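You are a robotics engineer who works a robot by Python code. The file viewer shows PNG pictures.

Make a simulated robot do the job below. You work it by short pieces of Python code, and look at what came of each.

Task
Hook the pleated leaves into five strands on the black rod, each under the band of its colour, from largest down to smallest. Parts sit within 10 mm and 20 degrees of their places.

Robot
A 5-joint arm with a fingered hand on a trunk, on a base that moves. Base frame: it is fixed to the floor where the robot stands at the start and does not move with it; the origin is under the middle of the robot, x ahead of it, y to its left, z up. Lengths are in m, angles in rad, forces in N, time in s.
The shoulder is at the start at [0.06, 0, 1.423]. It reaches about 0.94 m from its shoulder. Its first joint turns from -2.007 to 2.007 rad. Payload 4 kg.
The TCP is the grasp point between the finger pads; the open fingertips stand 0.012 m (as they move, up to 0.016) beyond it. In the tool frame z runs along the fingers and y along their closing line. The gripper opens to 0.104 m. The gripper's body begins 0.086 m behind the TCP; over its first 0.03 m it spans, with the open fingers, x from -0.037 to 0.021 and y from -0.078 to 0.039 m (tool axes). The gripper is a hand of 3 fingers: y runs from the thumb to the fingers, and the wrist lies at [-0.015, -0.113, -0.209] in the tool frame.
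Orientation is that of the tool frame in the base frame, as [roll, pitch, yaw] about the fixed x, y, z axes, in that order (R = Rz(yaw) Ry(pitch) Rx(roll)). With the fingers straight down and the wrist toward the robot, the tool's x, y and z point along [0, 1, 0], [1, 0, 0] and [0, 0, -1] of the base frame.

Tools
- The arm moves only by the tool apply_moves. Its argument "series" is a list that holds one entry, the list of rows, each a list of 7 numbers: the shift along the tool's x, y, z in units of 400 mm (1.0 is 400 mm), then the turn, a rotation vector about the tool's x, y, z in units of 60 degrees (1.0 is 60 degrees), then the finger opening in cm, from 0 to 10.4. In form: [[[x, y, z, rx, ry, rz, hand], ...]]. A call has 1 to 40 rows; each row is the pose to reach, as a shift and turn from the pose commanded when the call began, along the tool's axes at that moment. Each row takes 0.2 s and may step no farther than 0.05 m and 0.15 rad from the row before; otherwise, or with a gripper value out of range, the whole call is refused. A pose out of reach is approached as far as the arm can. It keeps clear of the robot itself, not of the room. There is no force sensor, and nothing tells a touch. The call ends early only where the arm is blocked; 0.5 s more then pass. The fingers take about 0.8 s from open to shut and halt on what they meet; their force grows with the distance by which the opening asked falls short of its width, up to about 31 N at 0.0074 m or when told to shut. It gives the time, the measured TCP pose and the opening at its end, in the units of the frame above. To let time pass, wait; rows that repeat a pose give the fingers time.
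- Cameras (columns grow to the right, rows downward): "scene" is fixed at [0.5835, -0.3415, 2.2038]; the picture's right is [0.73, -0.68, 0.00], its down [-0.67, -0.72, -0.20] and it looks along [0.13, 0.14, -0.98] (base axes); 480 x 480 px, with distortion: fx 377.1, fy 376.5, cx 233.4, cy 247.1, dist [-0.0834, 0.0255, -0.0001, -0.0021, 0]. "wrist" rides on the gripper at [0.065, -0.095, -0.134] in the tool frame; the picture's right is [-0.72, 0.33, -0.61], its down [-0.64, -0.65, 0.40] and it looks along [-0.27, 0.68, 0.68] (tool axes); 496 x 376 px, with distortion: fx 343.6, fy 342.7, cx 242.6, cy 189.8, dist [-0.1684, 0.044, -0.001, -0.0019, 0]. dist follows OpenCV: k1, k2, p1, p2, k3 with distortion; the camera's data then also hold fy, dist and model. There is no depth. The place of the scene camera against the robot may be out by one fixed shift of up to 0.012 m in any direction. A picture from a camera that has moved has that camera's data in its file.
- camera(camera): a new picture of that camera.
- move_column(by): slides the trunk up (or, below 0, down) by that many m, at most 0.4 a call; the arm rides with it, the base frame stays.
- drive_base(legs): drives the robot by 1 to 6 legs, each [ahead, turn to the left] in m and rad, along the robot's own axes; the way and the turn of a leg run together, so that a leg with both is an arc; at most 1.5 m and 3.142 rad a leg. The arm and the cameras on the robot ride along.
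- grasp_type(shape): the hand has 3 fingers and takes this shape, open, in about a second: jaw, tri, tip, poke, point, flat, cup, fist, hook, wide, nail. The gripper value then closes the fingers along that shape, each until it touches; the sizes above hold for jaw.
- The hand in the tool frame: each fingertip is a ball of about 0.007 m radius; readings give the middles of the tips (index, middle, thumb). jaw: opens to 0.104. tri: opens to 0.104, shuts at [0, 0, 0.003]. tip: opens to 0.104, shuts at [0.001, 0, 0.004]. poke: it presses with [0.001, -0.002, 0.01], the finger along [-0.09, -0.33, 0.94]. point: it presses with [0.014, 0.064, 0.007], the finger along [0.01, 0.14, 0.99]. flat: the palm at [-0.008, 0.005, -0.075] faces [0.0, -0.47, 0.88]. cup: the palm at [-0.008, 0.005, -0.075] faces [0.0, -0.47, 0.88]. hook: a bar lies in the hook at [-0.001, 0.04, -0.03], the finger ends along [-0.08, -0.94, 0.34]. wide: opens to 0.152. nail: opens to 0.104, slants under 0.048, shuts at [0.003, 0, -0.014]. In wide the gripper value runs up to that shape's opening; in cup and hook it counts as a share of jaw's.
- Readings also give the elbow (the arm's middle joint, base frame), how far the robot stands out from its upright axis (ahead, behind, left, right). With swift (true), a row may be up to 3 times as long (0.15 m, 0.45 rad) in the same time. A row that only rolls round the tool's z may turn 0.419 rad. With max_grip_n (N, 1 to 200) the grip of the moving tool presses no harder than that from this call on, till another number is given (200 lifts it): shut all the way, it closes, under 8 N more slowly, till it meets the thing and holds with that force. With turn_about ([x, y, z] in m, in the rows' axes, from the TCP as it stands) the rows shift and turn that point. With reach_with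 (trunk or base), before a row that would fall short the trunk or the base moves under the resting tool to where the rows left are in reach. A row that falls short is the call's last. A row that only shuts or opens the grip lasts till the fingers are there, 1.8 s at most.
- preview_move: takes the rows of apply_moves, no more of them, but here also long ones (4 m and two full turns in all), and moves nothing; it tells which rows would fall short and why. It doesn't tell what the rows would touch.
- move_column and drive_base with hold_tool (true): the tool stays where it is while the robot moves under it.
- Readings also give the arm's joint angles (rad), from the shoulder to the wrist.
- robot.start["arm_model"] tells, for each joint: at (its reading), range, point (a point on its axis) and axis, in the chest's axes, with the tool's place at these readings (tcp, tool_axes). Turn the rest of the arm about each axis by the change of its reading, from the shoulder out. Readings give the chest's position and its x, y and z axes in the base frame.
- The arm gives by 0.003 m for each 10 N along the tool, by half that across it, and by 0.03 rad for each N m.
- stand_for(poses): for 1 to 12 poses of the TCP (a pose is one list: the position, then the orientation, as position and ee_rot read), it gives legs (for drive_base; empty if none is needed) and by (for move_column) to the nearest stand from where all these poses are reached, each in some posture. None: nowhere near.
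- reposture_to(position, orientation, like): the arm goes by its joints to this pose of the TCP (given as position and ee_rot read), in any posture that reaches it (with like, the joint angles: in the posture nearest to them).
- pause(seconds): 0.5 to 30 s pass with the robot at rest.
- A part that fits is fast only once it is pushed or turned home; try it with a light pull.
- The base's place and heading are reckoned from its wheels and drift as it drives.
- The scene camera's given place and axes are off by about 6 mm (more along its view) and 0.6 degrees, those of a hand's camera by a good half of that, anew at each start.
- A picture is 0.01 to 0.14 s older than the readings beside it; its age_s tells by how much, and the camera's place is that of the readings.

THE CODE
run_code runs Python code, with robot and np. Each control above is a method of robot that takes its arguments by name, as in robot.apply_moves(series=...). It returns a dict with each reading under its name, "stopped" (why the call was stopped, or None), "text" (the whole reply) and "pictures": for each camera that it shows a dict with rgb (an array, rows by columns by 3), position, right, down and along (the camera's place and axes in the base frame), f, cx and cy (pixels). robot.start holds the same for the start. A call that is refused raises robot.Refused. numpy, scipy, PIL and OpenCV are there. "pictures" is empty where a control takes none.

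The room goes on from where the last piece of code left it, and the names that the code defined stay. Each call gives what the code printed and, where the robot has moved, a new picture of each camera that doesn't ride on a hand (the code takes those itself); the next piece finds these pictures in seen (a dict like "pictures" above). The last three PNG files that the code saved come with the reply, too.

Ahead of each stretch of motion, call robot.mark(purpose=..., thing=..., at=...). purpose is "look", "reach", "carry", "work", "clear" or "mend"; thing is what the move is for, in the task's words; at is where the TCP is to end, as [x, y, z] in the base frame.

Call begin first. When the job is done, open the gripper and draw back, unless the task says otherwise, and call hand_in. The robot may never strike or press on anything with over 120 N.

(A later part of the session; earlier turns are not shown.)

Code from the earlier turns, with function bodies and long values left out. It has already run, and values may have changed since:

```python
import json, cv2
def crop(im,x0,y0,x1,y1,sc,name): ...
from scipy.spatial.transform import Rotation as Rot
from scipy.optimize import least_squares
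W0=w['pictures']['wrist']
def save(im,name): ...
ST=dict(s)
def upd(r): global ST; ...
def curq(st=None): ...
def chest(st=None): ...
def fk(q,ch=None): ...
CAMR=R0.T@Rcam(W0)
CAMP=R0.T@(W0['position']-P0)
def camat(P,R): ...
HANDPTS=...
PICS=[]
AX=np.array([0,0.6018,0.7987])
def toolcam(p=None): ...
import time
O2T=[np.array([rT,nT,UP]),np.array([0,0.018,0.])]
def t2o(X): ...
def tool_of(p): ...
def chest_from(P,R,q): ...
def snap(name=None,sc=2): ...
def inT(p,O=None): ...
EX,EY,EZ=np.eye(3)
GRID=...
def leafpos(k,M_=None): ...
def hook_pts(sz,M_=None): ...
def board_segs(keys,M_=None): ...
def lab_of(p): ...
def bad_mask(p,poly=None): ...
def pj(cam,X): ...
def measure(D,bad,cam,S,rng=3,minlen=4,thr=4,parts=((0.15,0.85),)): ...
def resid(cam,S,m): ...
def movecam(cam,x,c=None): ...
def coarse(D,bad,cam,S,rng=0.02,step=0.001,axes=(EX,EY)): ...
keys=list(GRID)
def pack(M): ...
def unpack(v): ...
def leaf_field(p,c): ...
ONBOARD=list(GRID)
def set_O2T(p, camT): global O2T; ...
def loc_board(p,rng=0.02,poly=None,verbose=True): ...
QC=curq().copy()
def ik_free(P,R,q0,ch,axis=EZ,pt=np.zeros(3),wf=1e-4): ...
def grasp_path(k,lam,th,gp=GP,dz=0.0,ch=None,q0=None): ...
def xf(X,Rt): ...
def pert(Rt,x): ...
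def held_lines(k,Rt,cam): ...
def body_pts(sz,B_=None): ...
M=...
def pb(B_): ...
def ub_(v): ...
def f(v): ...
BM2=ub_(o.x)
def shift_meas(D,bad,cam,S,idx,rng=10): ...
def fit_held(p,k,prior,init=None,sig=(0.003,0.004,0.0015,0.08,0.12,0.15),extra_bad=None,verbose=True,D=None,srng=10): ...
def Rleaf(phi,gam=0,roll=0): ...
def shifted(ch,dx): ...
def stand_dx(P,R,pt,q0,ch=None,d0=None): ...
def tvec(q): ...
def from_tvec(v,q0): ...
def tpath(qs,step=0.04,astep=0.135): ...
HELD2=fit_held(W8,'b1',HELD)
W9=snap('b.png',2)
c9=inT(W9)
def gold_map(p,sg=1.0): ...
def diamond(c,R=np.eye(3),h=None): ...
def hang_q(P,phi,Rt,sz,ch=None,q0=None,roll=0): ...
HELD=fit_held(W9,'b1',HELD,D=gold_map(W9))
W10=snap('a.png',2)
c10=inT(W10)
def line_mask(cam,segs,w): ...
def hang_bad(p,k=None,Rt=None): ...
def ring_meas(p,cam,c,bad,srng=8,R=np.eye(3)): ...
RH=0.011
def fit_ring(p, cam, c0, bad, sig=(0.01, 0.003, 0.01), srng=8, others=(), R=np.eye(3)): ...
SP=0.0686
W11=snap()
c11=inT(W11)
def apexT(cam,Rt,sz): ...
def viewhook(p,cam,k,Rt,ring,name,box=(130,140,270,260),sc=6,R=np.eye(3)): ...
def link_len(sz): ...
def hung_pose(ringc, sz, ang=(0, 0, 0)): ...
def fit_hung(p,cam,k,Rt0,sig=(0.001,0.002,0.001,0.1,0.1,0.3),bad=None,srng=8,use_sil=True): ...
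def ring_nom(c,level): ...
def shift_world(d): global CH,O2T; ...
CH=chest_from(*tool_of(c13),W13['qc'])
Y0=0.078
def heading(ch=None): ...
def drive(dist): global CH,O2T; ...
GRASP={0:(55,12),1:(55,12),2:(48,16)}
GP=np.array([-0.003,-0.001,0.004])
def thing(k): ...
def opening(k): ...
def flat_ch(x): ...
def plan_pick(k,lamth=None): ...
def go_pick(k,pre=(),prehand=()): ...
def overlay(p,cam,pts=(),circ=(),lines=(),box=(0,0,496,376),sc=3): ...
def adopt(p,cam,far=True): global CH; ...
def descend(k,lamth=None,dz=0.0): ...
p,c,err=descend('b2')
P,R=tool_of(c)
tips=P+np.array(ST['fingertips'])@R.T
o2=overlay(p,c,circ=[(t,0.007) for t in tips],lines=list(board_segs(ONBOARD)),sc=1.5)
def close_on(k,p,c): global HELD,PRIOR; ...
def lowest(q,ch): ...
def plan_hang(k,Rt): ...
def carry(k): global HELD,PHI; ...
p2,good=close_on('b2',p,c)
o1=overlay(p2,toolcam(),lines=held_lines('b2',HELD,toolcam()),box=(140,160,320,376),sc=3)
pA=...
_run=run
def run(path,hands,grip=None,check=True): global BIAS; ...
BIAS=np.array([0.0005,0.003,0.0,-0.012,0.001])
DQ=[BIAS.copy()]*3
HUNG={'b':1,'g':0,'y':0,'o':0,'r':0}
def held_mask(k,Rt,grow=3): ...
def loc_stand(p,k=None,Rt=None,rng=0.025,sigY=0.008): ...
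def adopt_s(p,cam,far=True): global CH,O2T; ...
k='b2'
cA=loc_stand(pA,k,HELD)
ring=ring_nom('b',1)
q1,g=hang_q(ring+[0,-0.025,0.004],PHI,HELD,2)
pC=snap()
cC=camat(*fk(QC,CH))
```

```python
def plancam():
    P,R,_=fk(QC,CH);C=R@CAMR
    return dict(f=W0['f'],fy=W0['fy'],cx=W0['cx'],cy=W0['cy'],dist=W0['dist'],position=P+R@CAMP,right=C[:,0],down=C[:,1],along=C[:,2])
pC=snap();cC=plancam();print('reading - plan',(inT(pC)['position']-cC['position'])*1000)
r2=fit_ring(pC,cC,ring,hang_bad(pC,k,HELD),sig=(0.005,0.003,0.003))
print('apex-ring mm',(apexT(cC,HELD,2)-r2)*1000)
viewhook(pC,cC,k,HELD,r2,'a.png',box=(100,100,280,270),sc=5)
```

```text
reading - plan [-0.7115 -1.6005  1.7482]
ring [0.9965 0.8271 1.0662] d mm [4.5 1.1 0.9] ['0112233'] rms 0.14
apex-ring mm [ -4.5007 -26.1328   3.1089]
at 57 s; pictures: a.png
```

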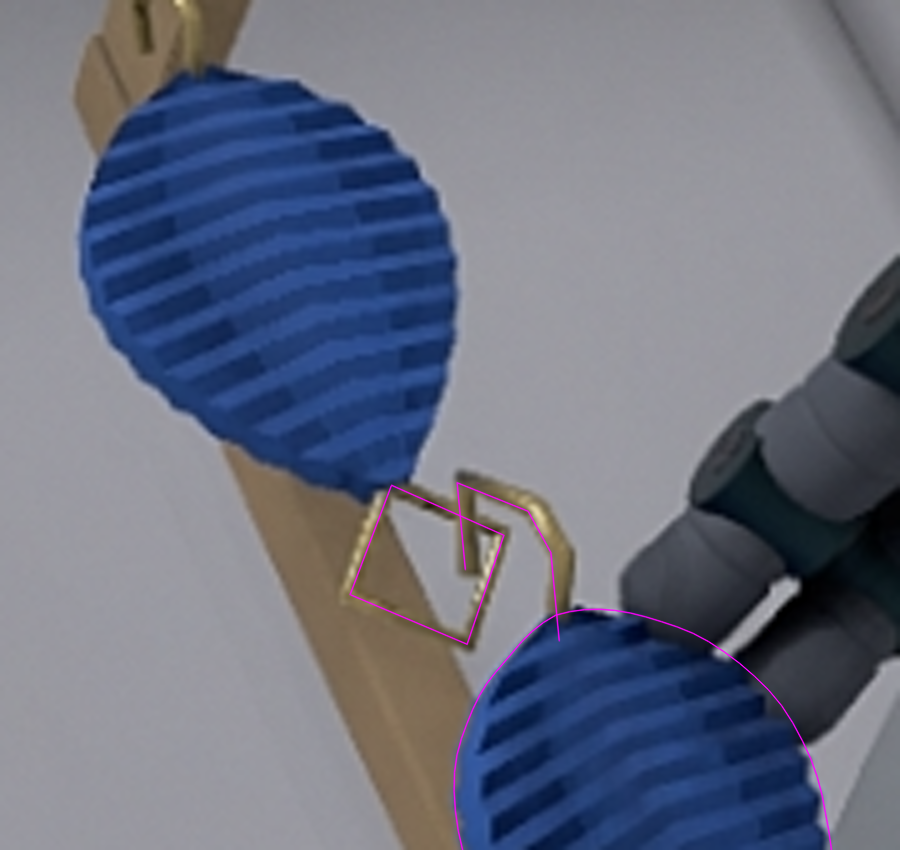

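```python
r_=fit_ring(PICS[-2],cC,r2,hang_bad(PICS[-2],k,HELD),sig=(0.005,0.001,0.003))
for i in range(3):
    time.sleep(0.15);p_=snap();r_=fit_ring(p_,cC,r2,hang_bad(p_,k,HELD),sig=(0.005,0.001,0.003))
for p_ in (pC,PICS[-1]):
    H=fit_held(p_,k,HELD,D=gold_map(p_),extra_bad=line_mask(cC,diamond(r2),5),srng=3,sig=(0.001,0.001,0.001,0.03,0.03,0.05))
Rt=fit_hung(pC,cC,'b1',hung_pose(ring_nom('b',0)+[0.002,0,0],1),sig=(0.004,0.002,0.002,0.1,0.1,0.3),bad=hang_bad(pC,k,H));print(xf(np.array([0,-link_len(1)[1],0]),Rt))
print(ST['fingertips'])
viewhook(pC,cC,k,H,r2,'a.png',box=(150,180,240,240),sc=10)
```

```text
ring [0.9965 0.8272 1.0662] d mm [0.  0.1 0. ] ['0112233'] rms 0.13
ring [0.9965 0.8272 1.0662] d mm [-0.  0. -0.] ['0112233'] rms 0.14
ring [0.9965 0.8272 1.0662] d mm [0.  0.1 0. ] ['0112233'] rms 0.14
ring [0.9965 0.8272 1.0662] d mm [0.  0.1 0. ] ['0112233'] rms 0.14
held b2: sil 25 rms 0.24 wires 01122366 rms 0.24 shift mm [-0.1 -0.2  0.5] turn [ 0.5  0.6 -1.3] apex [32.6 21.5 10.1]
held b2: sil 25 rms 0.29 wires 01122366 rms 0.25 shift mm [-0.2 -0.2  0.5] turn [ 0.4  0.6 -1.3] apex [32.6 21.5 10.2]
hung b1 sil 48 wires 00114556677 rms 0.29 twist 1.7 side -0.4 tilt 2.1 apex d [-1.3 -2.3 -0.7]
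[0.9934 0.8203 1.0647]
[[0.0062, 0.0222, 0.0036], [-0.0115, 0.0217, 0.0033], [0.0007, -0.0268, 0.0032]]
at 57 s; pictures: a.png
```

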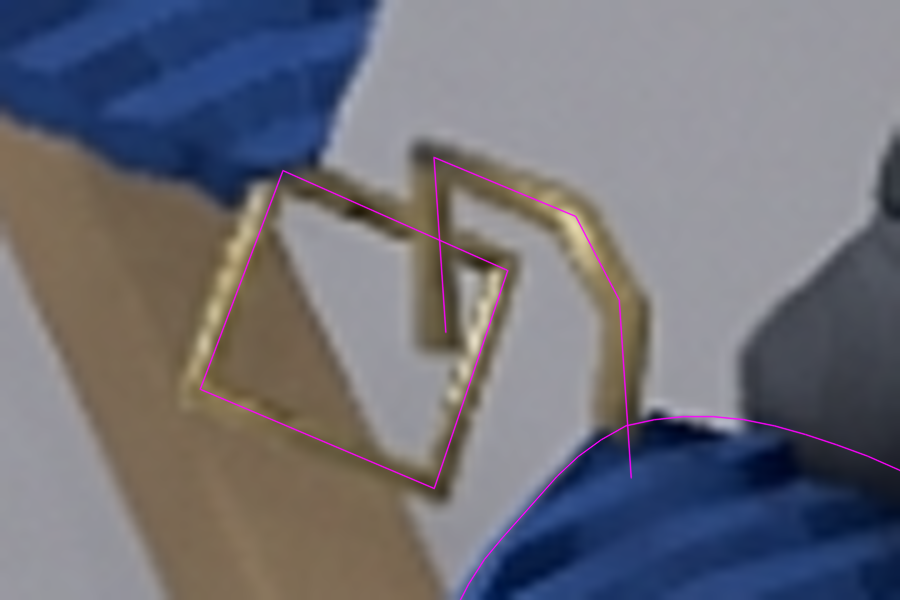

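```python
lab=lab_of(pC)
for nm,(u,v) in dict(wood=(165,225),wood2=(172,232),wall=(220,190),hook=(212,214),hook2=(193,202),ringL=(172,208),ringB=(178,223),ringR=(196,218)).items(): print(nm,lab[v-0:v+1,u-0:u+1].mean((0,1)).round(1))
def gold_map(p,sg=1.0):
    if ('H',sg) in p: return p[('H',sg)]
    lab=cv2.GaussianBlur(lab_of(p),(0,0),0.5);v=np.clip((lab[...,2]-2.0*np.abs(lab[...,1]+0.5))*60/(np.maximum(lab[...,0],20)+16),-4,40)
    bg=cv2.morphologyEx(v,cv2.MORPH_OPEN,cv2.getStructuringElement(cv2.MORPH_ELLIPSE,(9,9)))
    p[('H',sg)]=cv2.GaussianBlur(np.clip(v-bg-1,0,30),(0,0),sg);return p[('H',sg)]
save(np.hstack([cv2.resize(np.clip(D[180:240,150:240]*12,0,255).astype(np.uint8),None,fx=6,fy=6,interpolation=cv2.INTER_CUBIC) for D in (pC[('G',1.0)],gold_map(pC))]),'b.png')
r_=fit_ring(pC,cC,r2,hang_bad(pC,k,H),sig=(0.01,0.01,0.01))
Rt=fit_hung(pC,cC,'b1',hung_pose(ring_nom('b',0),1),sig=(0.006,0.006,0.004,0.03,0.03,0.3),bad=hang_bad(pC,k,H));r3=xf(np.array([0,-link_len(1)[1],0]),Rt);print(r3)
H=fit_held(pC,k,HELD,D=gold_map(pC),extra_bad=line_mask(cC,diamond(r3),5),srng=3,sig=(0.002,0.002,0.002,0.05,0.05,0.05))
for p_,c_ in ((W9,c9),(W10,c10),(W11,c11)):
    fit_ring(p_,c_,np.array([0.9754,0.826,1.163]),hang_bad(p_,'b1',HELD2),sig=(.02,.02,.02));fit_ring(p_,c_,np.array([0.9754-SP,0.826,1.163]),hang_bad(p_,'b1',HELD2),sig=(.02,.02,.02))
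P,Rr=tool_of(cC)
save(overlay(pC,cC,lines=held_lines('b1',Rt,cC)+[P+s_@Rr.T for s_ in held_lines(k,H,toolcam())],box=(100,90,260,250),sc=6),'a.png')
```

```text
wood [45.5  4.2 14.6]
wood2 [48.8  4.2 16.3]
wall [64.1  1.4 -3.6]
hook [46.8  0.2 20.9]
hook2 [35.2  0.3 18.8]
ringL [70.7 -0.5 23.1]
ringB [42.2  1.9 18.8]
ringR [56.5 -0.8 16.1]
ring [0.9958 0.8259 1.0661] d mm [-0.7 -1.3 -0.1] ['0112233'] rms 0.11
hung b1 sil 48 wires 00114556677 rms 0.27 twist 0.2 side -0.5 tilt 2.1 apex d [ 0.7 -1.9 -0.5]
[0.9935 0.8208 1.0649]
held b2: sil 25 rms 0.25 wires 01122366 rms 0.25 shift mm [-0.4 -0.4  1. ] turn [ 0.2  0.7 -1.1] apex [32.8 21.1  9.9]
ring [0.9798 0.8338 1.1664] d mm [4.4 7.8 3.4] ['00112233'] rms 0.13
ring [0.9076 0.8269 1.1641] d mm [0.8 0.9 1.1] ['00112233'] rms 0.02
ring [0.9758 0.8274 1.1631] d mm [0.4 1.4 0.1] ['012233'] rms 0.03
ring [0.9067 0.8255 1.163 ] d mm [-0.1 -0.5  0. ] ['00112233'] rms 0.04
ring [0.9759 0.8252 1.1638] d mm [ 0.5 -0.8  0.8] ['012233'] rms 0.10
ring [0.9069 0.8232 1.1638] d mm [ 0.1 -2.8  0.8] ['00112233'] rms 0.05
at 57 s; pictures: b.png, a.png
```

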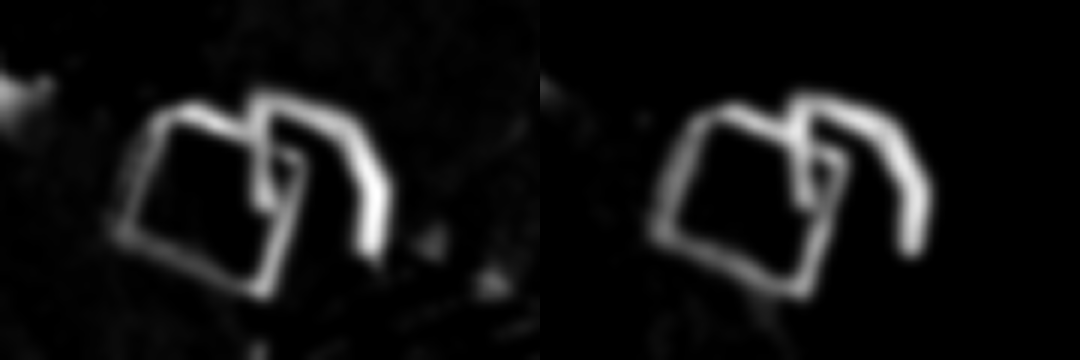

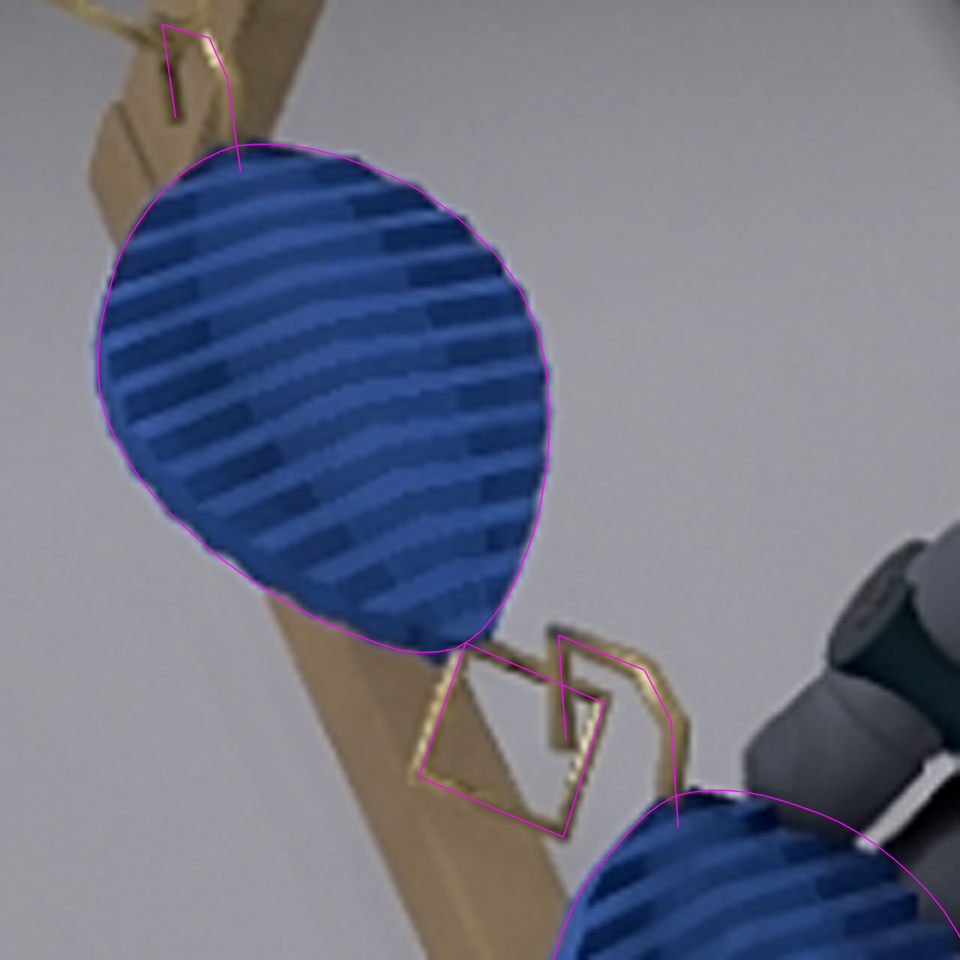

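```python
HELD=H;ring=0.6*r3+0.4*r_
def insert(k,ring,gam=None):
    sz=int(k[1]);ph=np.radians(PHI)
    drop=0.0077*np.cos(ph)+0.0076*np.sin(ph);ft=0.0076*np.cos(ph)-0.0077*np.sin(ph)   # tip below / ahead of the apex
    v0=drop/2+0.0008
    ins=[(-0.016,v0),(-0.010,v0),(-ft+0.001,v0-0.0003),(0.001,0.002+0.004*np.sin(ph)),(0.0025,-0.002),(0.0015,-0.006)]
    path=[hang_q(ring+[0,f_,v_],PHI,HELD,sz)[0] for f_,v_ in ins]
    run(path,1.5)
    p=snap();c=plancam();return p,c
pD,cD=insert(k,ring)
r_=fit_ring(pD,cD,ring,hang_bad(pD,k,HELD),sig=(0.003,0.0005,0.003),srng=5)
crop(pD['rgb'],130,140,270,260,7,'a.png')
```

```text
t 58.6 dq [ 0.0016  0.0047 -0.0024 -0.0137 -0.0017] gap 0.0327 trunk [-0.627, 0.363]
ring [0.9942 0.8232 1.0652] d mm [-0.2  0.4 -0.2] ['0012233'] rms 0.22
at 59 s; pictures: scene, a.png
```

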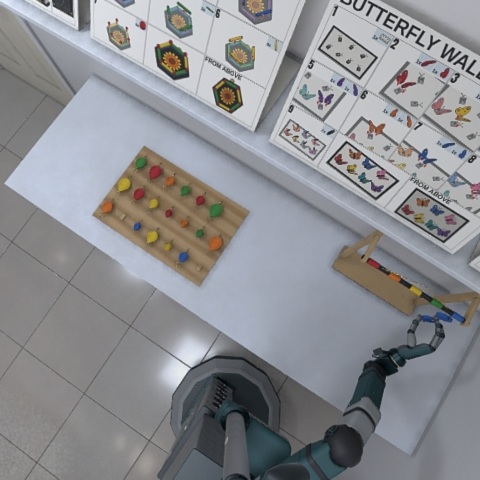

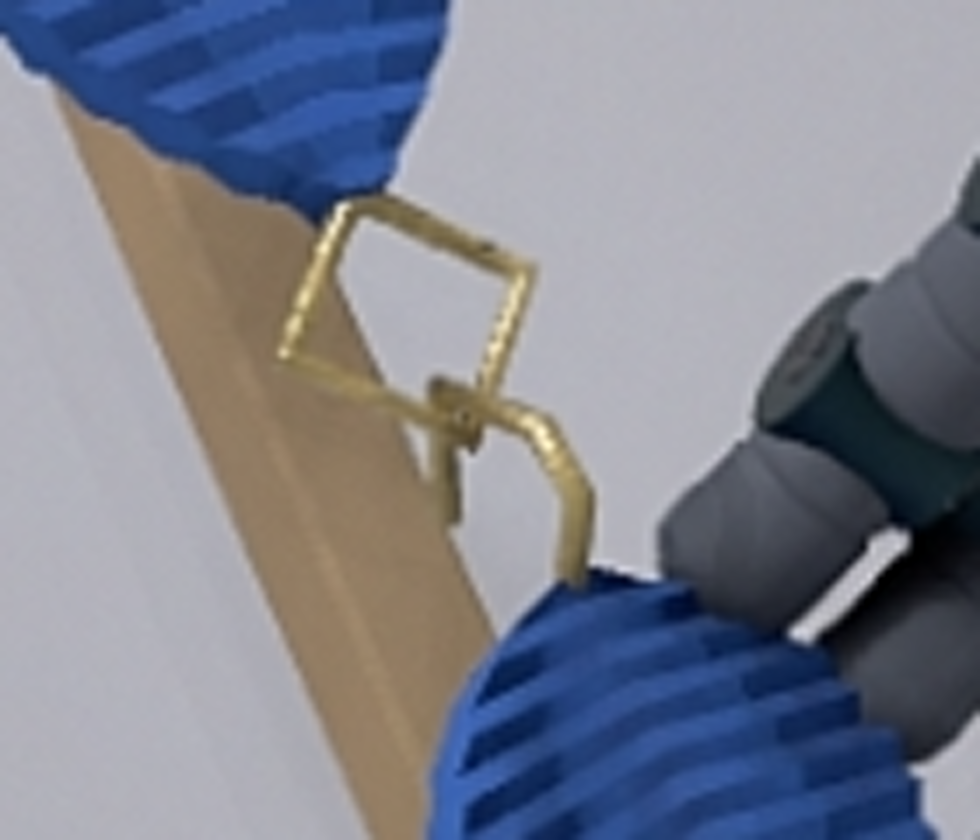

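```python
def release(k):
    sz=int(k[1]);P,R,_=fk(QC,CH);dirn=R[:,2].copy()
    if P[2]<0.9: dirn[2]=min(dirn[2],0);dirn/=np.linalg.norm(dirn)
    back=[ik_free(P-d_*dirn,R,QC,CH)[0] for d_ in (0.01,0.03,0.06)]
    robot.mark(purpose='clear',thing=thing(k),at=t2o(fk(back[-1],CH)[0]).tolist())
    op=opening(k)
    run([QC,QC]+back,[op-1.8,op-0.8,op-0.4,op-0.4,op-0.4])
    HUNG[k[0]]=sz
    return snap(),plancam()
pE,cE=release(k)
Rt=fit_hung(pE,cE,k,hung_pose(ring,2),sig=(0.004,0.004,0.003,0.15,0.15,0.3))
crop(pE['rgb'],0,60,330,376,3,'a.png')
```

```text
t 61.3 dq [ 0.0008  0.0036 -0.0007 -0.0173 -0.0012] gap 0.0585 trunk [-0.627, 0.363]
hung b2 sil 35 wires 0011667 rms 0.13 twist 3.7 side -0.6 tilt 3.4 apex d [-1.   2.1  3. ]
at 61 s; pictures: scene, a.png
```

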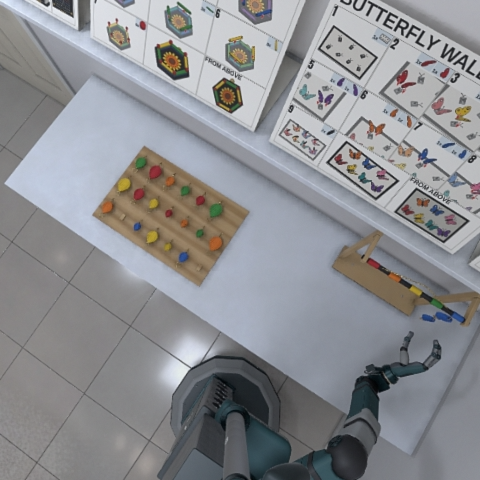

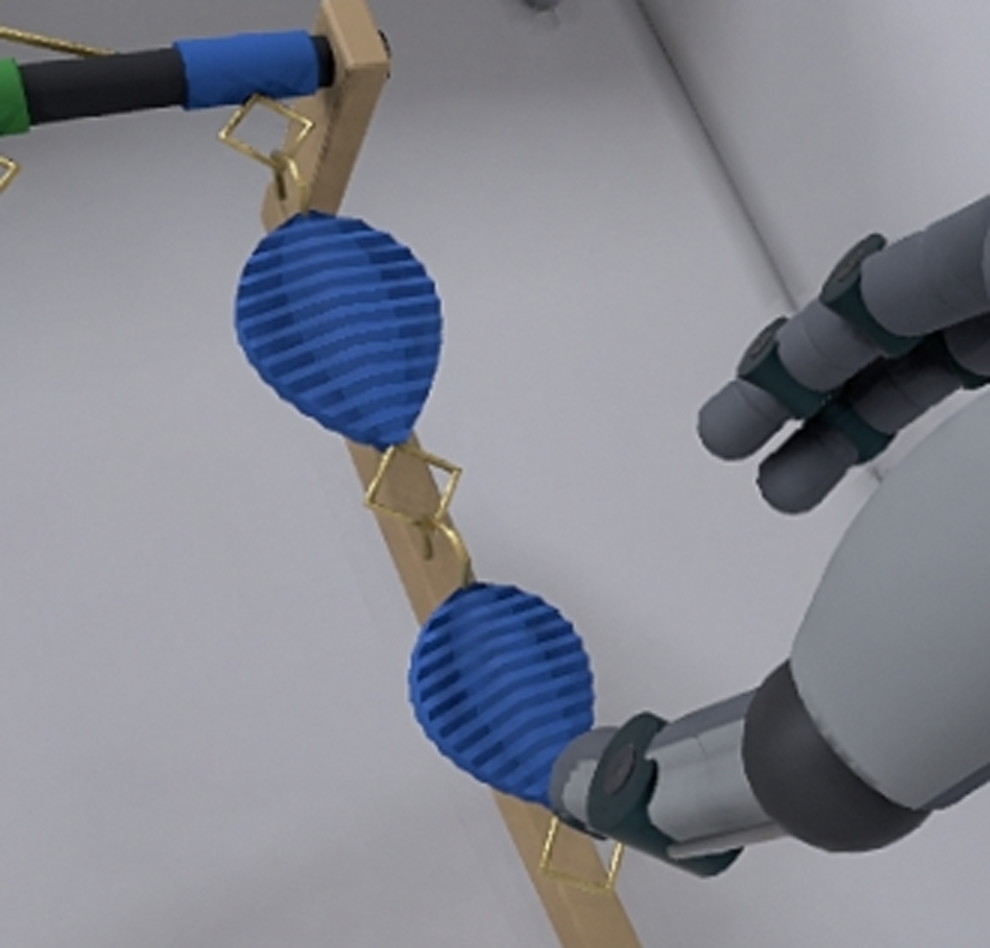

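```python
_drive=drive
def drive(dist):
    global QC,DQ,BIAS
    r=_drive(dist);QC=curq().copy();DQ=[np.zeros(5)];BIAS=np.zeros(5);return r
def plan_hang(k,Rt):
    sz=int(k[1]);ring=ring_nom(k[0],sz-1);ap=xf(hook_pts(sz)[3],Rt)
    for phi in range(8,50,2):
        Rh=Rleaf(phi)@Rt[0].T;d,Wr=stand_dx(ring,Rh,ap,None,flat_ch(0.0));ch=flat_ch(d)
        q,e,g=ik_free(ring+[0,0,-0.007],Rh,[-1.1,1.2,1.0,-1.0,1.2],ch,pt=ap);lo,wz=lowest(q,ch)
        if e<1e-4 and lo>0.812 and wz>0.868: break
    qc,e,g=ik_free(ring+[0.0,-0.10,max(-0.01,0.845-lo,0.89-wz)],Rh,q,ch,pt=ap)
    print('phi',phi,'stand %.3f'%d,'W %.3f'%Wr,'lowest %.3f wrist %.3f'%(lo,wz),'q',q.round(2))
    return phi,d,qc
def fetch(k):
    global P_,C_
    p=go_pick(k);o1=overlay(p,dict(p,**p['camT']),lines=list(board_segs(ONBOARD)),box=(0,0,400,376),sc=1.5)
    P_,C_,err=descend(k)
    if abs(err[2])>0.002 or np.linalg.norm(err[:2])>0.0035:
        save(np.hstack([o1,overlay(P_,C_,lines=list(board_segs(ONBOARD)),box=(0,0,400,376),sc=1.5)]),'a.png');print('NOT CLOSED');return False
    p2,good=close_on(k,P_,C_)
    save(np.hstack([o1,overlay(p2,toolcam(),lines=held_lines(k,HELD,toolcam()),box=(140,188,320,376),sc=3)]),'a.png')
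    return good
k='b3';print(fetch(k))
```

```text
t 63.9 dq [ 0.0004  0.0007  0.0081 -0.0172  0.0065] gap 0.0563 trunk [-0.627, 0.363]
t 68.9 drive -0.964 turn -0.012 odo -0.952 chest [-0.2545  0.0686  1.1128] heading -1.15
loc: q 6.4 n 37 rms 0.31 d [-0.0077  0.0133  0.0014] [-0.05 -0.14  0.3 ]
chest [-0.2587  0.0796  1.113 ] heading -0.74
lam 55.4 elbow 1.67
t 70.5 dq [ 0.0013  0.0009  0.0005 -0.005  -0.0011] gap 0.0562 trunk [-0.627, 0.363]
loc: q 1.6 n 25 rms 0.49 d [ 0.0005 -0.002  -0.0016] [ 0.12 -0.64  0.29]
grasp error mm [ 0.5 -0.1 -1.3]
t 71.8 dq [ 0.0013 -0.0001  0.0005 -0.005  -0.0011] gap 0.0256 trunk [-0.627, 0.363]
held b3: sil 26 rms 0.32 wires 0112233 rms 0.27 shift mm [-1.2 -1.2  1.8] turn [-0.1 -1.3  2.3] apex [30.6 18.7  8.6]
tips in leaf frame [[13.5, 19.8, -0.8], [22.4, 4.7, -5.6], [-18.5, -8.3, -0.9]]
True
at 72 s; pictures: scene, a.png
```

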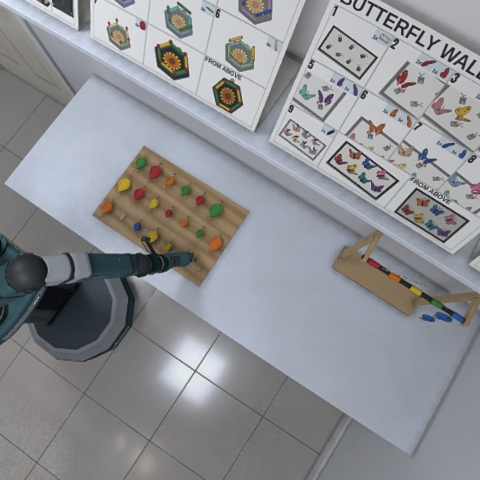

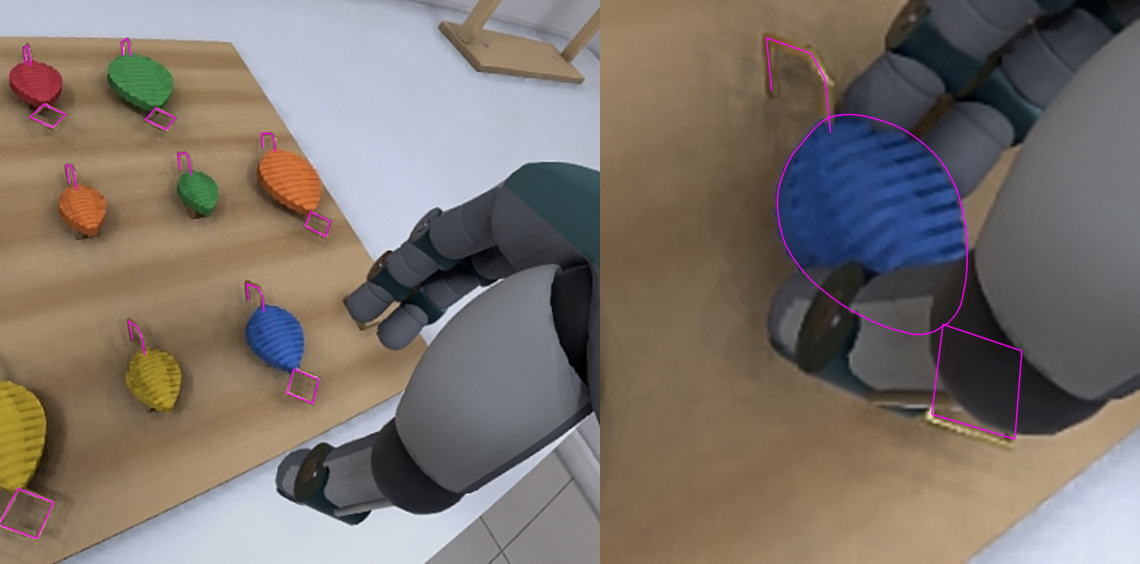

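```python
def ringc_of(Rt,sz): return xf(np.array([0,-link_len(sz)[1],0]),Rt)
def locate(p,cam,k,guess,far):
    c_=k[0];lv=int(k[1])-1;bad=hang_bad(p,k,HELD)|held_mask(k,HELD);D=gold_map(p);nom=ring_nom(c_,lv)
    free=[ring_nom(x,0)-nom for x in 'bgyor' if HUNG[x]==0 and (x!=c_)]
    free=[o_ for o_ in free if (pj(cam,guess+o_)>22).all() and (pj(cam,guess+o_)<[470,355]).all()]
    if far:
        offs=[ring_nom(c_,l)-nom for l in range(lv+1)]+free
        S=np.concatenate([diamond(guess+o_) for o_ in offs]);sh,qv=coarse(D*1.5,bad,cam,S,0.022,0.001,(EX,EZ))
        v=guess+sh-cam['position'];guess=guess+sh
    sg=(0.01,0.006,0.003) if far else (0.005,0.003,0.003)
    if lv==0:
        return fit_ring(p,cam,guess,bad,sig=sg,others=free,srng=6 if far else 9),None
    up=guess+ring_nom(c_,lv-1)-nom
    Rt=fit_hung(p,cam,c_+str(lv),hung_pose(up,lv),sig=(0.008,0.007,0.004,0.025,0.025,0.3),bad=bad)
    r1=ringc_of(Rt,lv)
    r2=fit_ring(p,cam,r1,bad,sig=(0.005,0.003,0.003),srng=4,R=Rot.from_euler('z',Rot.from_matrix(Rt[0]).as_euler('ZYX')[0]).as_matrix())
    return r2,Rt
def approach(k,pA,standoff=0.025):
    global RING,HELD,CH,pC,cC,HRT
    sz=int(k[1]);nom=ring_nom(k[0],sz-1);cam=inT(pA)
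    r,Rt=locate(pA,cam,k,nom,True);print('far: ring - nominal mm',((r-nom)*1000).round(1))
    oA=overlay(pA,cam,lines=list(diamond(r))+(held_lines(k[0]+str(sz-1),Rt,cam) if Rt else []),box=(0,40,300,340),sc=2)
    if abs(r-nom)[0]>0.025 or abs(r-nom)[1]>0.018 or abs(r-nom)[2]>0.007: save(oA,'a.png');print('NOT APPROACHED');return False
    CH=chest_from(*tool_of(cam),QC);shift_world((nom-r)*[1,1,0]);r=r+(nom-r)*[1,1,0]
    q1,g=hang_q(r+[0,-standoff,0.005],PHI,HELD,sz);print('twist %.1f'%g,'lowest',np.round(lowest(q1,CH),3))
    run(tpath([QC,q1],step=0.03),1.5)
    pC=snap();cC=plancam()
    RING,HRT=locate(pC,cC,k,r,False)
    HELD=fit_held(pC,k,HELD,D=gold_map(pC),extra_bad=line_mask(cC,diamond(RING),5),srng=3,sig=(0.0015,0.0015,0.0015,0.04,0.04,0.05))
    print('apex-ring mm',((apexT(cC,HELD,sz)-RING)*1000).round(1))
    P,Rr=tool_of(cC)
    oC=overlay(pC,cC,lines=list(diamond(RING))+(held_lines(k[0]+str(sz-1),HRT,cC)[-1:] if HRT else [])+[P+s_@Rr.T for s_ in held_lines(k,HELD,toolcam())],box=(120,125,270,275),sc=4)
    save(np.hstack([oA,oC]),'a.png');return True
pA=carry(k);print(approach(k,pA))
```

```text
phi 14 stand 0.630 W 0.569 lowest 0.868 wrist 0.875 q [-1.13  1.33  1.21 -1.25  1.08]
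t 75.2 dq [ 0.0012  0.0005 -0.0025  0.0003  0.0019] gap 0.023 trunk [-0.627, 0.363]
held b3: sil 26 rms 0.35 wires 0112233 rms 0.28 shift mm [-1.3 -0.4  0.9] turn [-0.1 -1.1 -2.4] apex [30.2 18.7  7.7]
t 79.9 drive 0.889 turn 0.011 odo 0.875 chest [0.627  0.0794 1.1138] heading 0.40
hung b2 sil 48 wires 001144556677 rms 0.21 twist 5.5 side -1.4 tilt 2.0 apex d [4.2 9.6 4.6]
ring [0.9962 0.8329 0.9821] d mm [-0.1 -0.1  0.2] ['00112233'] rms 0.22
far: ring - nominal mm [4.2 6.9 4.8]
twist -3.1 lowest [0.883 0.889]
t 81.0 dq [-0.0021 -0.0027  0.0026 -0.0021  0.0037] gap 0.0249 trunk [-0.627, 0.363]
hung b2 sil 48 wires 001144556677 rms 0.24 twist 5.6 side -1.5 tilt 2.5 apex d [-2.4  3.4 -0.5]
ring [0.9928 0.8274 0.982 ] d mm [0.7 1.3 0.4] ['00112233'] rms 0.25
held b3: sil 25 rms 0.33 wires 011223 rms 0.40 shift mm [ 0.5 -0.4  0.4] turn [-1.3  0.8  0.9] apex [29.8 18.4  8.1]
apex-ring mm [ -0.9 -25.9   4.5]
True
at 81 s; pictures: scene, a.png
```

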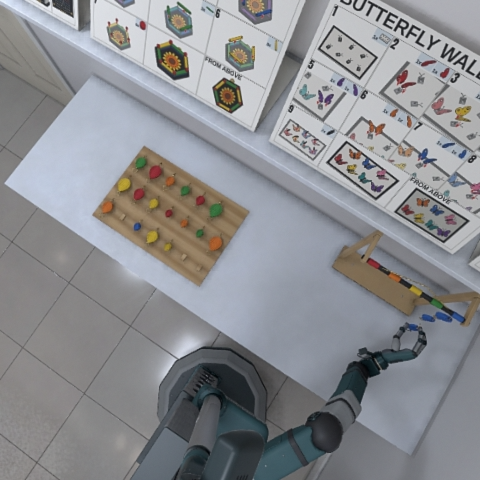

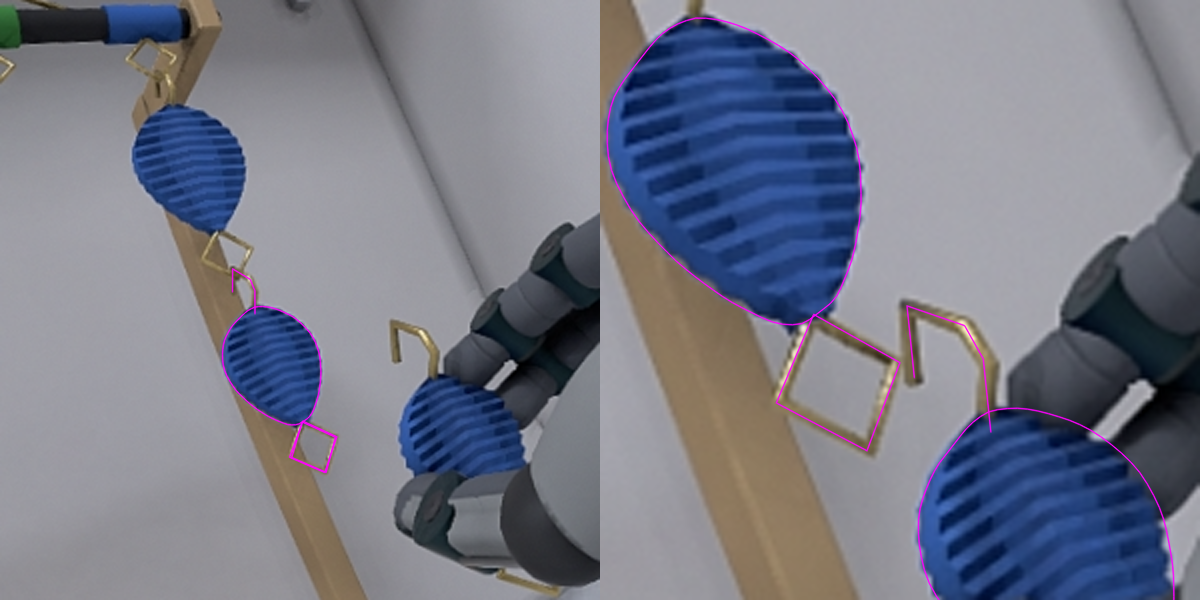

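```python
def hook_in(k):
    global pD,cD
    pD,cD=insert(k,RING)
    r_=fit_ring(pD,cD,RING,hang_bad(pD,k,HELD),sig=(0.003,0.0007,0.003),srng=5)
    crop(pD['rgb'],140,150,260,260,7,'a.png')
hook_in(k)
```

```text
t 82.7 dq [ 0.0005 -0.0031  0.0033 -0.0004 -0.0013] gap 0.0249 trunk [-0.627, 0.363]
ring [0.9943 0.8305 0.9819] d mm [ 1.5  3.1 -0.1] ['0012233'] rms 0.45
at 83 s; pictures: scene, a.png
```

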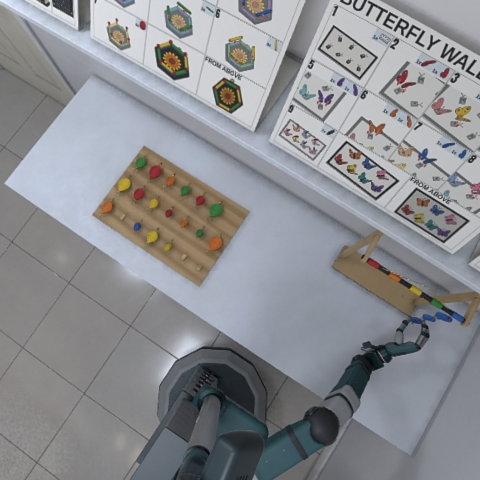

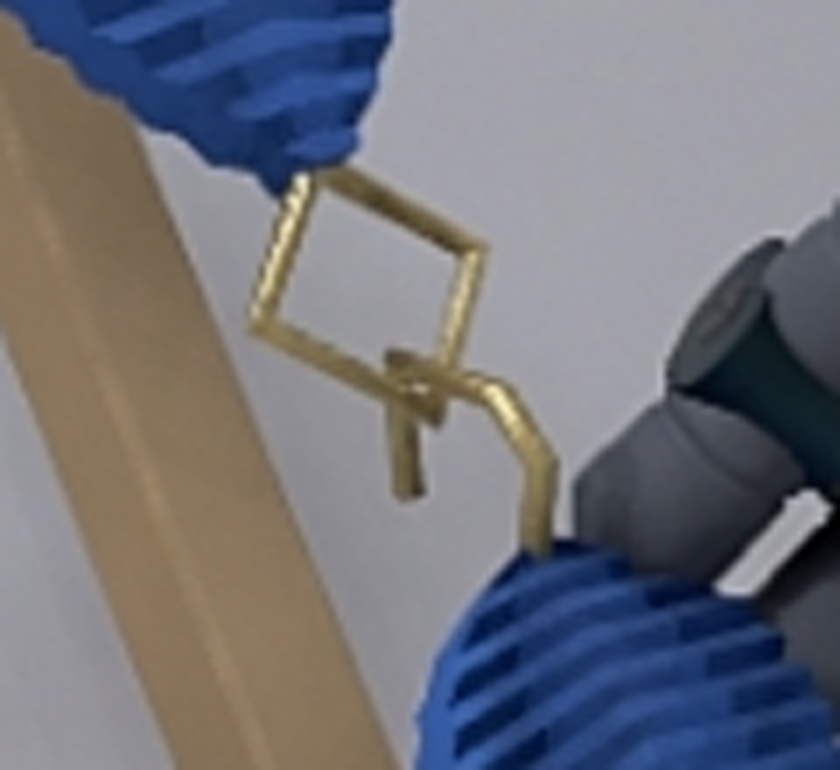

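```python
SEAT=0.0048
def let_go(k):
    global pE,cE
    pE,cE=release(k);sz=int(k[1])
    Rt=fit_hung(pE,cE,k,hung_pose(RING,sz),sig=(0.004,0.004,0.003,0.15,0.15,0.3))
    crop(pE['rgb'],0,0,330,376,2,'e.png')
    uv=pj(cE,Rt[1]);v,th=leaf_field(pE,k[0]);ok=v[int(uv[1])-3:int(uv[1])+4,int(uv[0])-3:int(uv[0])+4].mean()>th
    d=np.linalg.norm(xf(np.array([0,link_len(sz)[0],0]),Rt)-RING-[0,0,SEAT-RH])
    print('hangs',ok,round(d*1000,1));return ok and d<0.012
if let_go(k):
    k='b4';print(fetch(k))
```

```text
t 85.2 dq [-0.0015  0.0015 -0.0028 -0.     -0.0051] gap 0.0507 trunk [-0.627, 0.363]
hung b3 sil 37 wires 001156677 rms 0.19 twist 1.9 side -0.4 tilt 2.5 apex d [-2.8  0.5  0.8]
hangs True 2.9
t 87.9 dq [-0.0026 -0.003   0.0058 -0.0042  0.0005] gap 0.0503 trunk [-0.627, 0.363]
t 93.5 drive -1.094 turn -0.017 odo -1.079 chest [-0.469   0.0642  1.1139] heading -1.44
loc: q 5.6 n 64 rms 0.26 d [-0.0091  0.0213  0.0004] [-0.13 -0.01  0.37]
chest [-0.4734  0.0827  1.1141] heading -0.98
lam 55.3 elbow 1.69
t 95.3 dq [-0.0007  0.0009  0.0026 -0.0036  0.0005] gap 0.0503 trunk [-0.627, 0.363]
loc: q 1.6 n 44 rms 0.33 d [-0.0008  0.0007  0.0002] [-0.14 -0.23  0.  ]
grasp error mm [-0.6  0.2 -0. ]
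t 96.5 dq [-0.0007  0.0009  0.0026 -0.0036  0.0005] gap 0.0205 trunk [-0.627, 0.363]
held b4: sil 25 rms 0.42 wires 112233 rms 0.31 shift mm [-0.1  0.3  1.1] turn [-5.7 -2.2 -0.8] apex [25.4 20.8 12.9]
tips in leaf frame [[8.3, 16.2, 2.2], [17.3, 2.7, -2.4], [-16.4, -8.5, 0.2]]
True
at 97 s; pictures: scene, e.png, a.png
```

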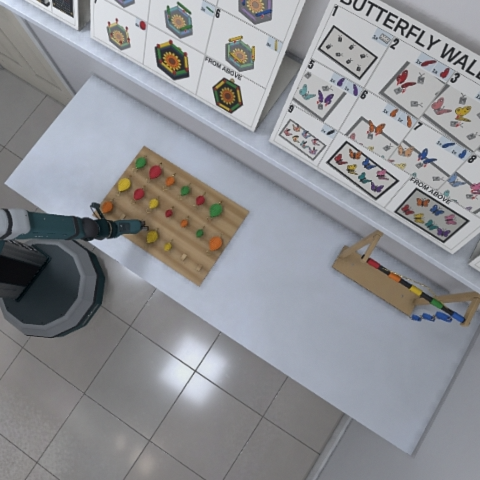

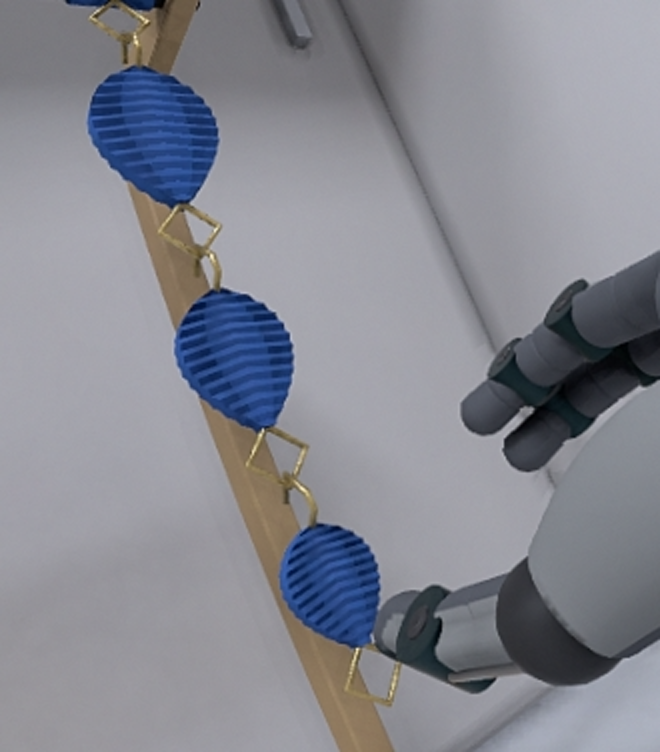

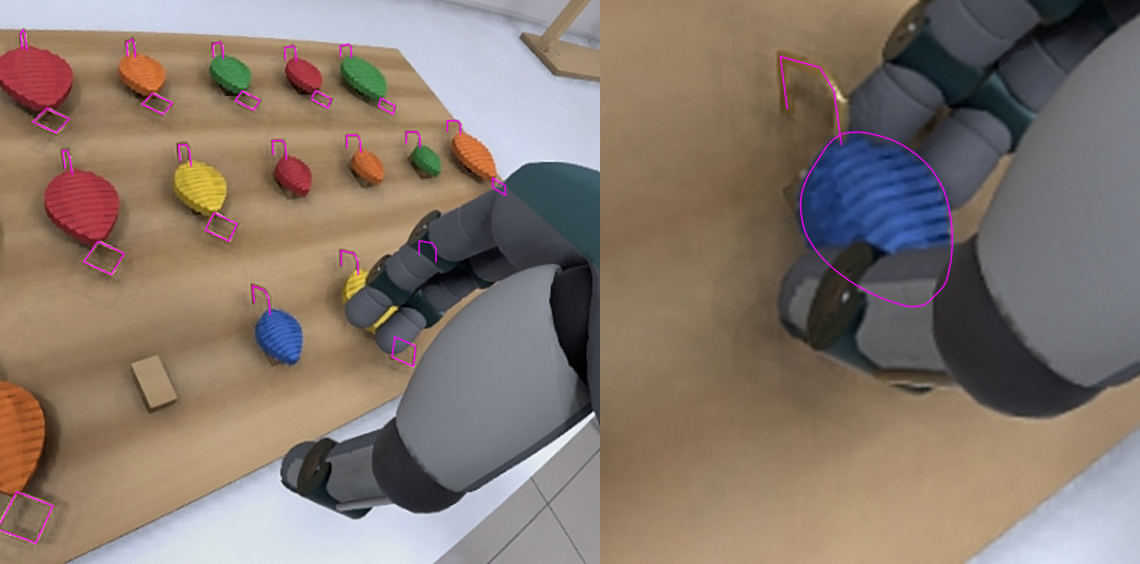

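```python
EY_=0.832
def _drive(dist):
    global CH,O2T
    h=heading();Y=CH[0][1];sY,sh=0.010,0.010
    a=-((Y+dist*h-Y0)*dist/2/sY**2+h/sh**2)/((dist/2/sY)**2+1/sh**2)
    a=float(np.clip(a,-0.03,0.03)) if abs(a)>0.004 else 0.0
    x0=CH[0][0];Yp=Y+dist*(h+a/2);assert Yp<0.092,Yp
    r=upd(robot.drive_base(legs=[[float(dist),a]]))
    if r['stopped']: print('STOPPED',r['text'])
    cp,cR=chest();CH=(O2T[0]@cp+O2T[1],O2T[0]@cR)
    odo=CH[0][0]-x0
    if not r['stopped']: shift_world(np.array([odo*0.014,0,0]))
    print('t',r['clock'],'drive %.3f turn %.3f'%(dist,a),'chest',CH[0],'heading %.2f'%np.degrees(heading()))
    return r
pA=carry(k);print(approach(k,pA))
```

```text
phi 36 stand 0.684 W 0.535 lowest 0.835 wrist 0.876 q [-1.2   1.28  1.37 -1.1   0.93]
t 99.2 dq [-0.0011  0.0051 -0.0041  0.0003  0.0028] gap 0.0166 trunk [-0.627, 0.363]
held b4: sil 25 rms 0.55 wires 0112233 rms 0.46 shift mm [-0.9 -0.3  0.8] turn [-2.1  1.8 -0.7] apex [25.3 20.2 13.5]
t 105.1 drive 1.159 turn 0.020 chest [0.6804 0.0806 1.1141] heading -0.21
hung b3 sil 48 wires 001144556677 rms 0.24 twist 0.7 side -1.6 tilt 0.3 apex d [1.  1.  1.6]
ring [0.9946 0.8365 0.9034] d mm [ 1.6  3.9 -0.4] ['00112233'] rms 0.16
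far: ring - nominal mm [ 2.6  4.5 -0.8]
twist -0.1 lowest [0.84  0.877]
t 106.2 dq [-0.001  -0.0038  0.0028  0.0046  0.0003] gap 0.0178 trunk [-0.627, 0.363]
hung b3 sil 48 wires 001144556677 rms 0.31 twist 1.6 side -1.7 tilt 0.6 apex d [-4.5 -3.   0.3]
ring [0.9912 0.8316 0.9036] d mm [ 1.6  3.3 -0.2] ['00112233'] rms 0.17
held b4: sil 26 rms 0.61 wires 0112233 rms 0.51 shift mm [-0.6 -0.6  0.8] turn [-0.1  0.4  0.1] apex [25.5 19.4 12.6]
apex-ring mm [  0.1 -25.6   4.9]
True
at 106 s; pictures: scene, a.png
```

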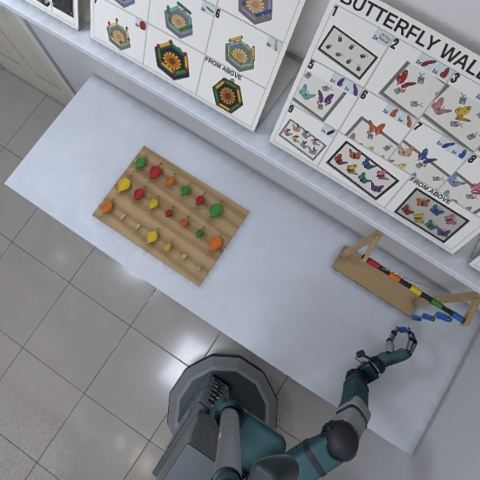

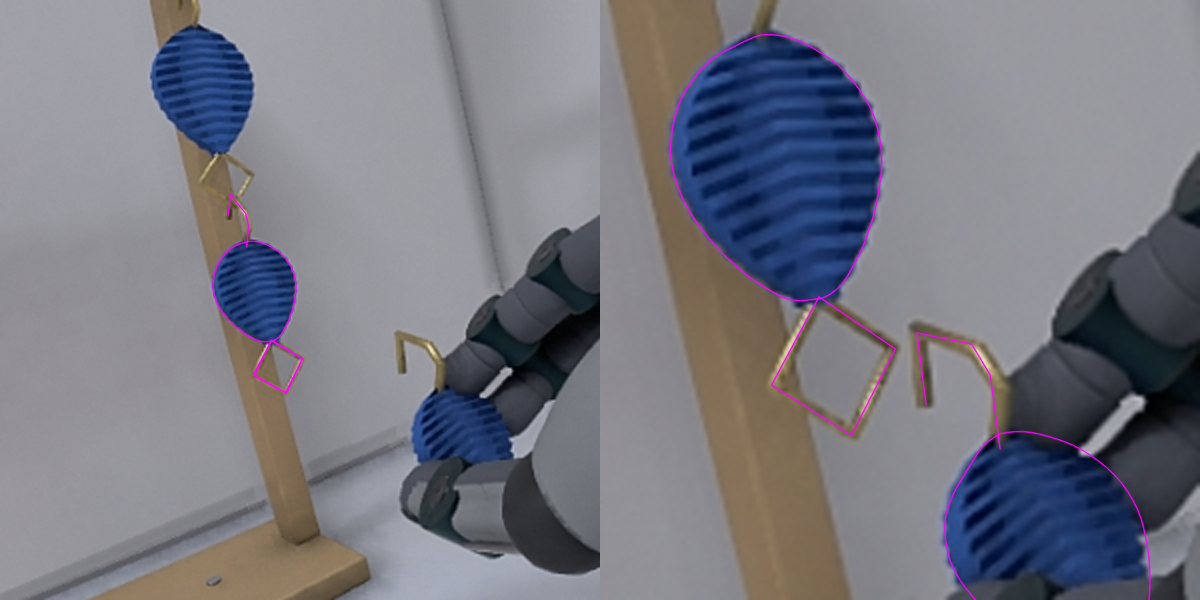

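```python
bviews=[p for p in PICS if 'camT' in p];bcams=[dict(p,**p['camT']) for p in bviews]
Mold=dict(M);v0=pack(M)
for it in range(3):
    S=board_segs(keys);ms=[]
    for p,c in zip(bviews,bcams):
        d=np.linalg.norm(S.mean(1)-c['position'],axis=1);bad=bad_mask(p)
        m1=measure(gold_map(p),bad,c,S,2.5,thr=2.5,parts=((0.1,0.5),(0.5,0.9)));ms.append(m1[d[m1[:,0].astype(int)]<0.42])
    use=[i for i,m in enumerate(ms) if len(m)>=14]
    def f(x):
        M_=unpack(x[:18]);S=board_segs(keys,M_)
        return np.concatenate([resid(movecam(bcams[i],x[18+6*j:24+6*j]),S,ms[i]) for j,i in enumerate(use)]+[(x[:18]-v0)/0.004,x[18:]/0.005])
    o=least_squares(f,np.r_[pack(M),np.zeros(6*len(use))],loss='soft_l1',f_scale=0.4,x_scale=1e-3)
    M=unpack(o.x[:18])
    for j,i in enumerate(use): bcams[i]=movecam(bcams[i],o.x[18+6*j:24+6*j])
print([len(m) for m in ms],np.sqrt(np.mean(o.fun**2)));print(M);print(Mold)
H=fit_held(pC,k,HELD,D=gold_map(pC),extra_bad=line_mask(cC,diamond(RING),5),srng=3,sig=(0.003,0.003,0.003,0.08,0.08,0.1))
Rn,Hn=locate(pC,cC,k,RING,False)
P,Rr=tool_of(cC)
save(overlay(pC,cC,lines=list(diamond(Rn))+held_lines('b3',Hn,cC)+[P+s_@Rr.T for s_ in held_lines(k,H,toolcam())],box=(120,95,270,285),sc=6),'a.png')
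```

```text
[87, 29, 74, 78, 86, 77, 54, 35, 64, 44, 66, 80] 0.280032744394314
{'dx': 0.072, 'dy': np.float64(0.110040044741018), 'hl': array([0.0296, 0.0249, 0.02  , 0.0164]), 'rw': np.float64(0.010691144769850384), 'rh': np.float64(0.0110379803399872), 'rz': 0.0, 'ro': np.float64(-0.0008604222833303607), 'hook': array([[-0.0006,  0.001 ],
       [ 0.0057,  0.009 ],
       [ 0.0113,  0.0087],
       [ 0.0195, -0.0003],
       [ 0.0128, -0.0078]])}
{'dx': 0.072, 'dy': np.float64(0.11034994820378449), 'hl': array([0.0295, 0.0248, 0.0199, 0.0167]), 'rw': np.float64(0.010754434548580842), 'rh': np.float64(0.010990628262685653), 'rz': 0.0, 'ro': np.float64(-0.001047667791385554), 'hook': array([[-0.0012,  0.0015],
       [ 0.006 ,  0.0086],
       [ 0.011 ,  0.0089],
       [ 0.0201, -0.0003],
       [ 0.0129, -0.0079]])}
held b4: sil 25 rms 0.50 wires 112233 rms 0.18 shift mm [-1.3 -0.8  1.7] turn [ 1.4 -0.4  1. ] apex [26.1 17.1  9.9]
hung b3 sil 48 wires 001144556677 rms 0.35 twist 0.9 side -1.9 tilt -0.0 apex d [-3.4 -2.2 -0. ]
ring [0.9917 0.8325 0.9034] d mm [ 1.4  3.  -0.1] ['00112233'] rms 0.16
at 106 s; pictures: a.png
```

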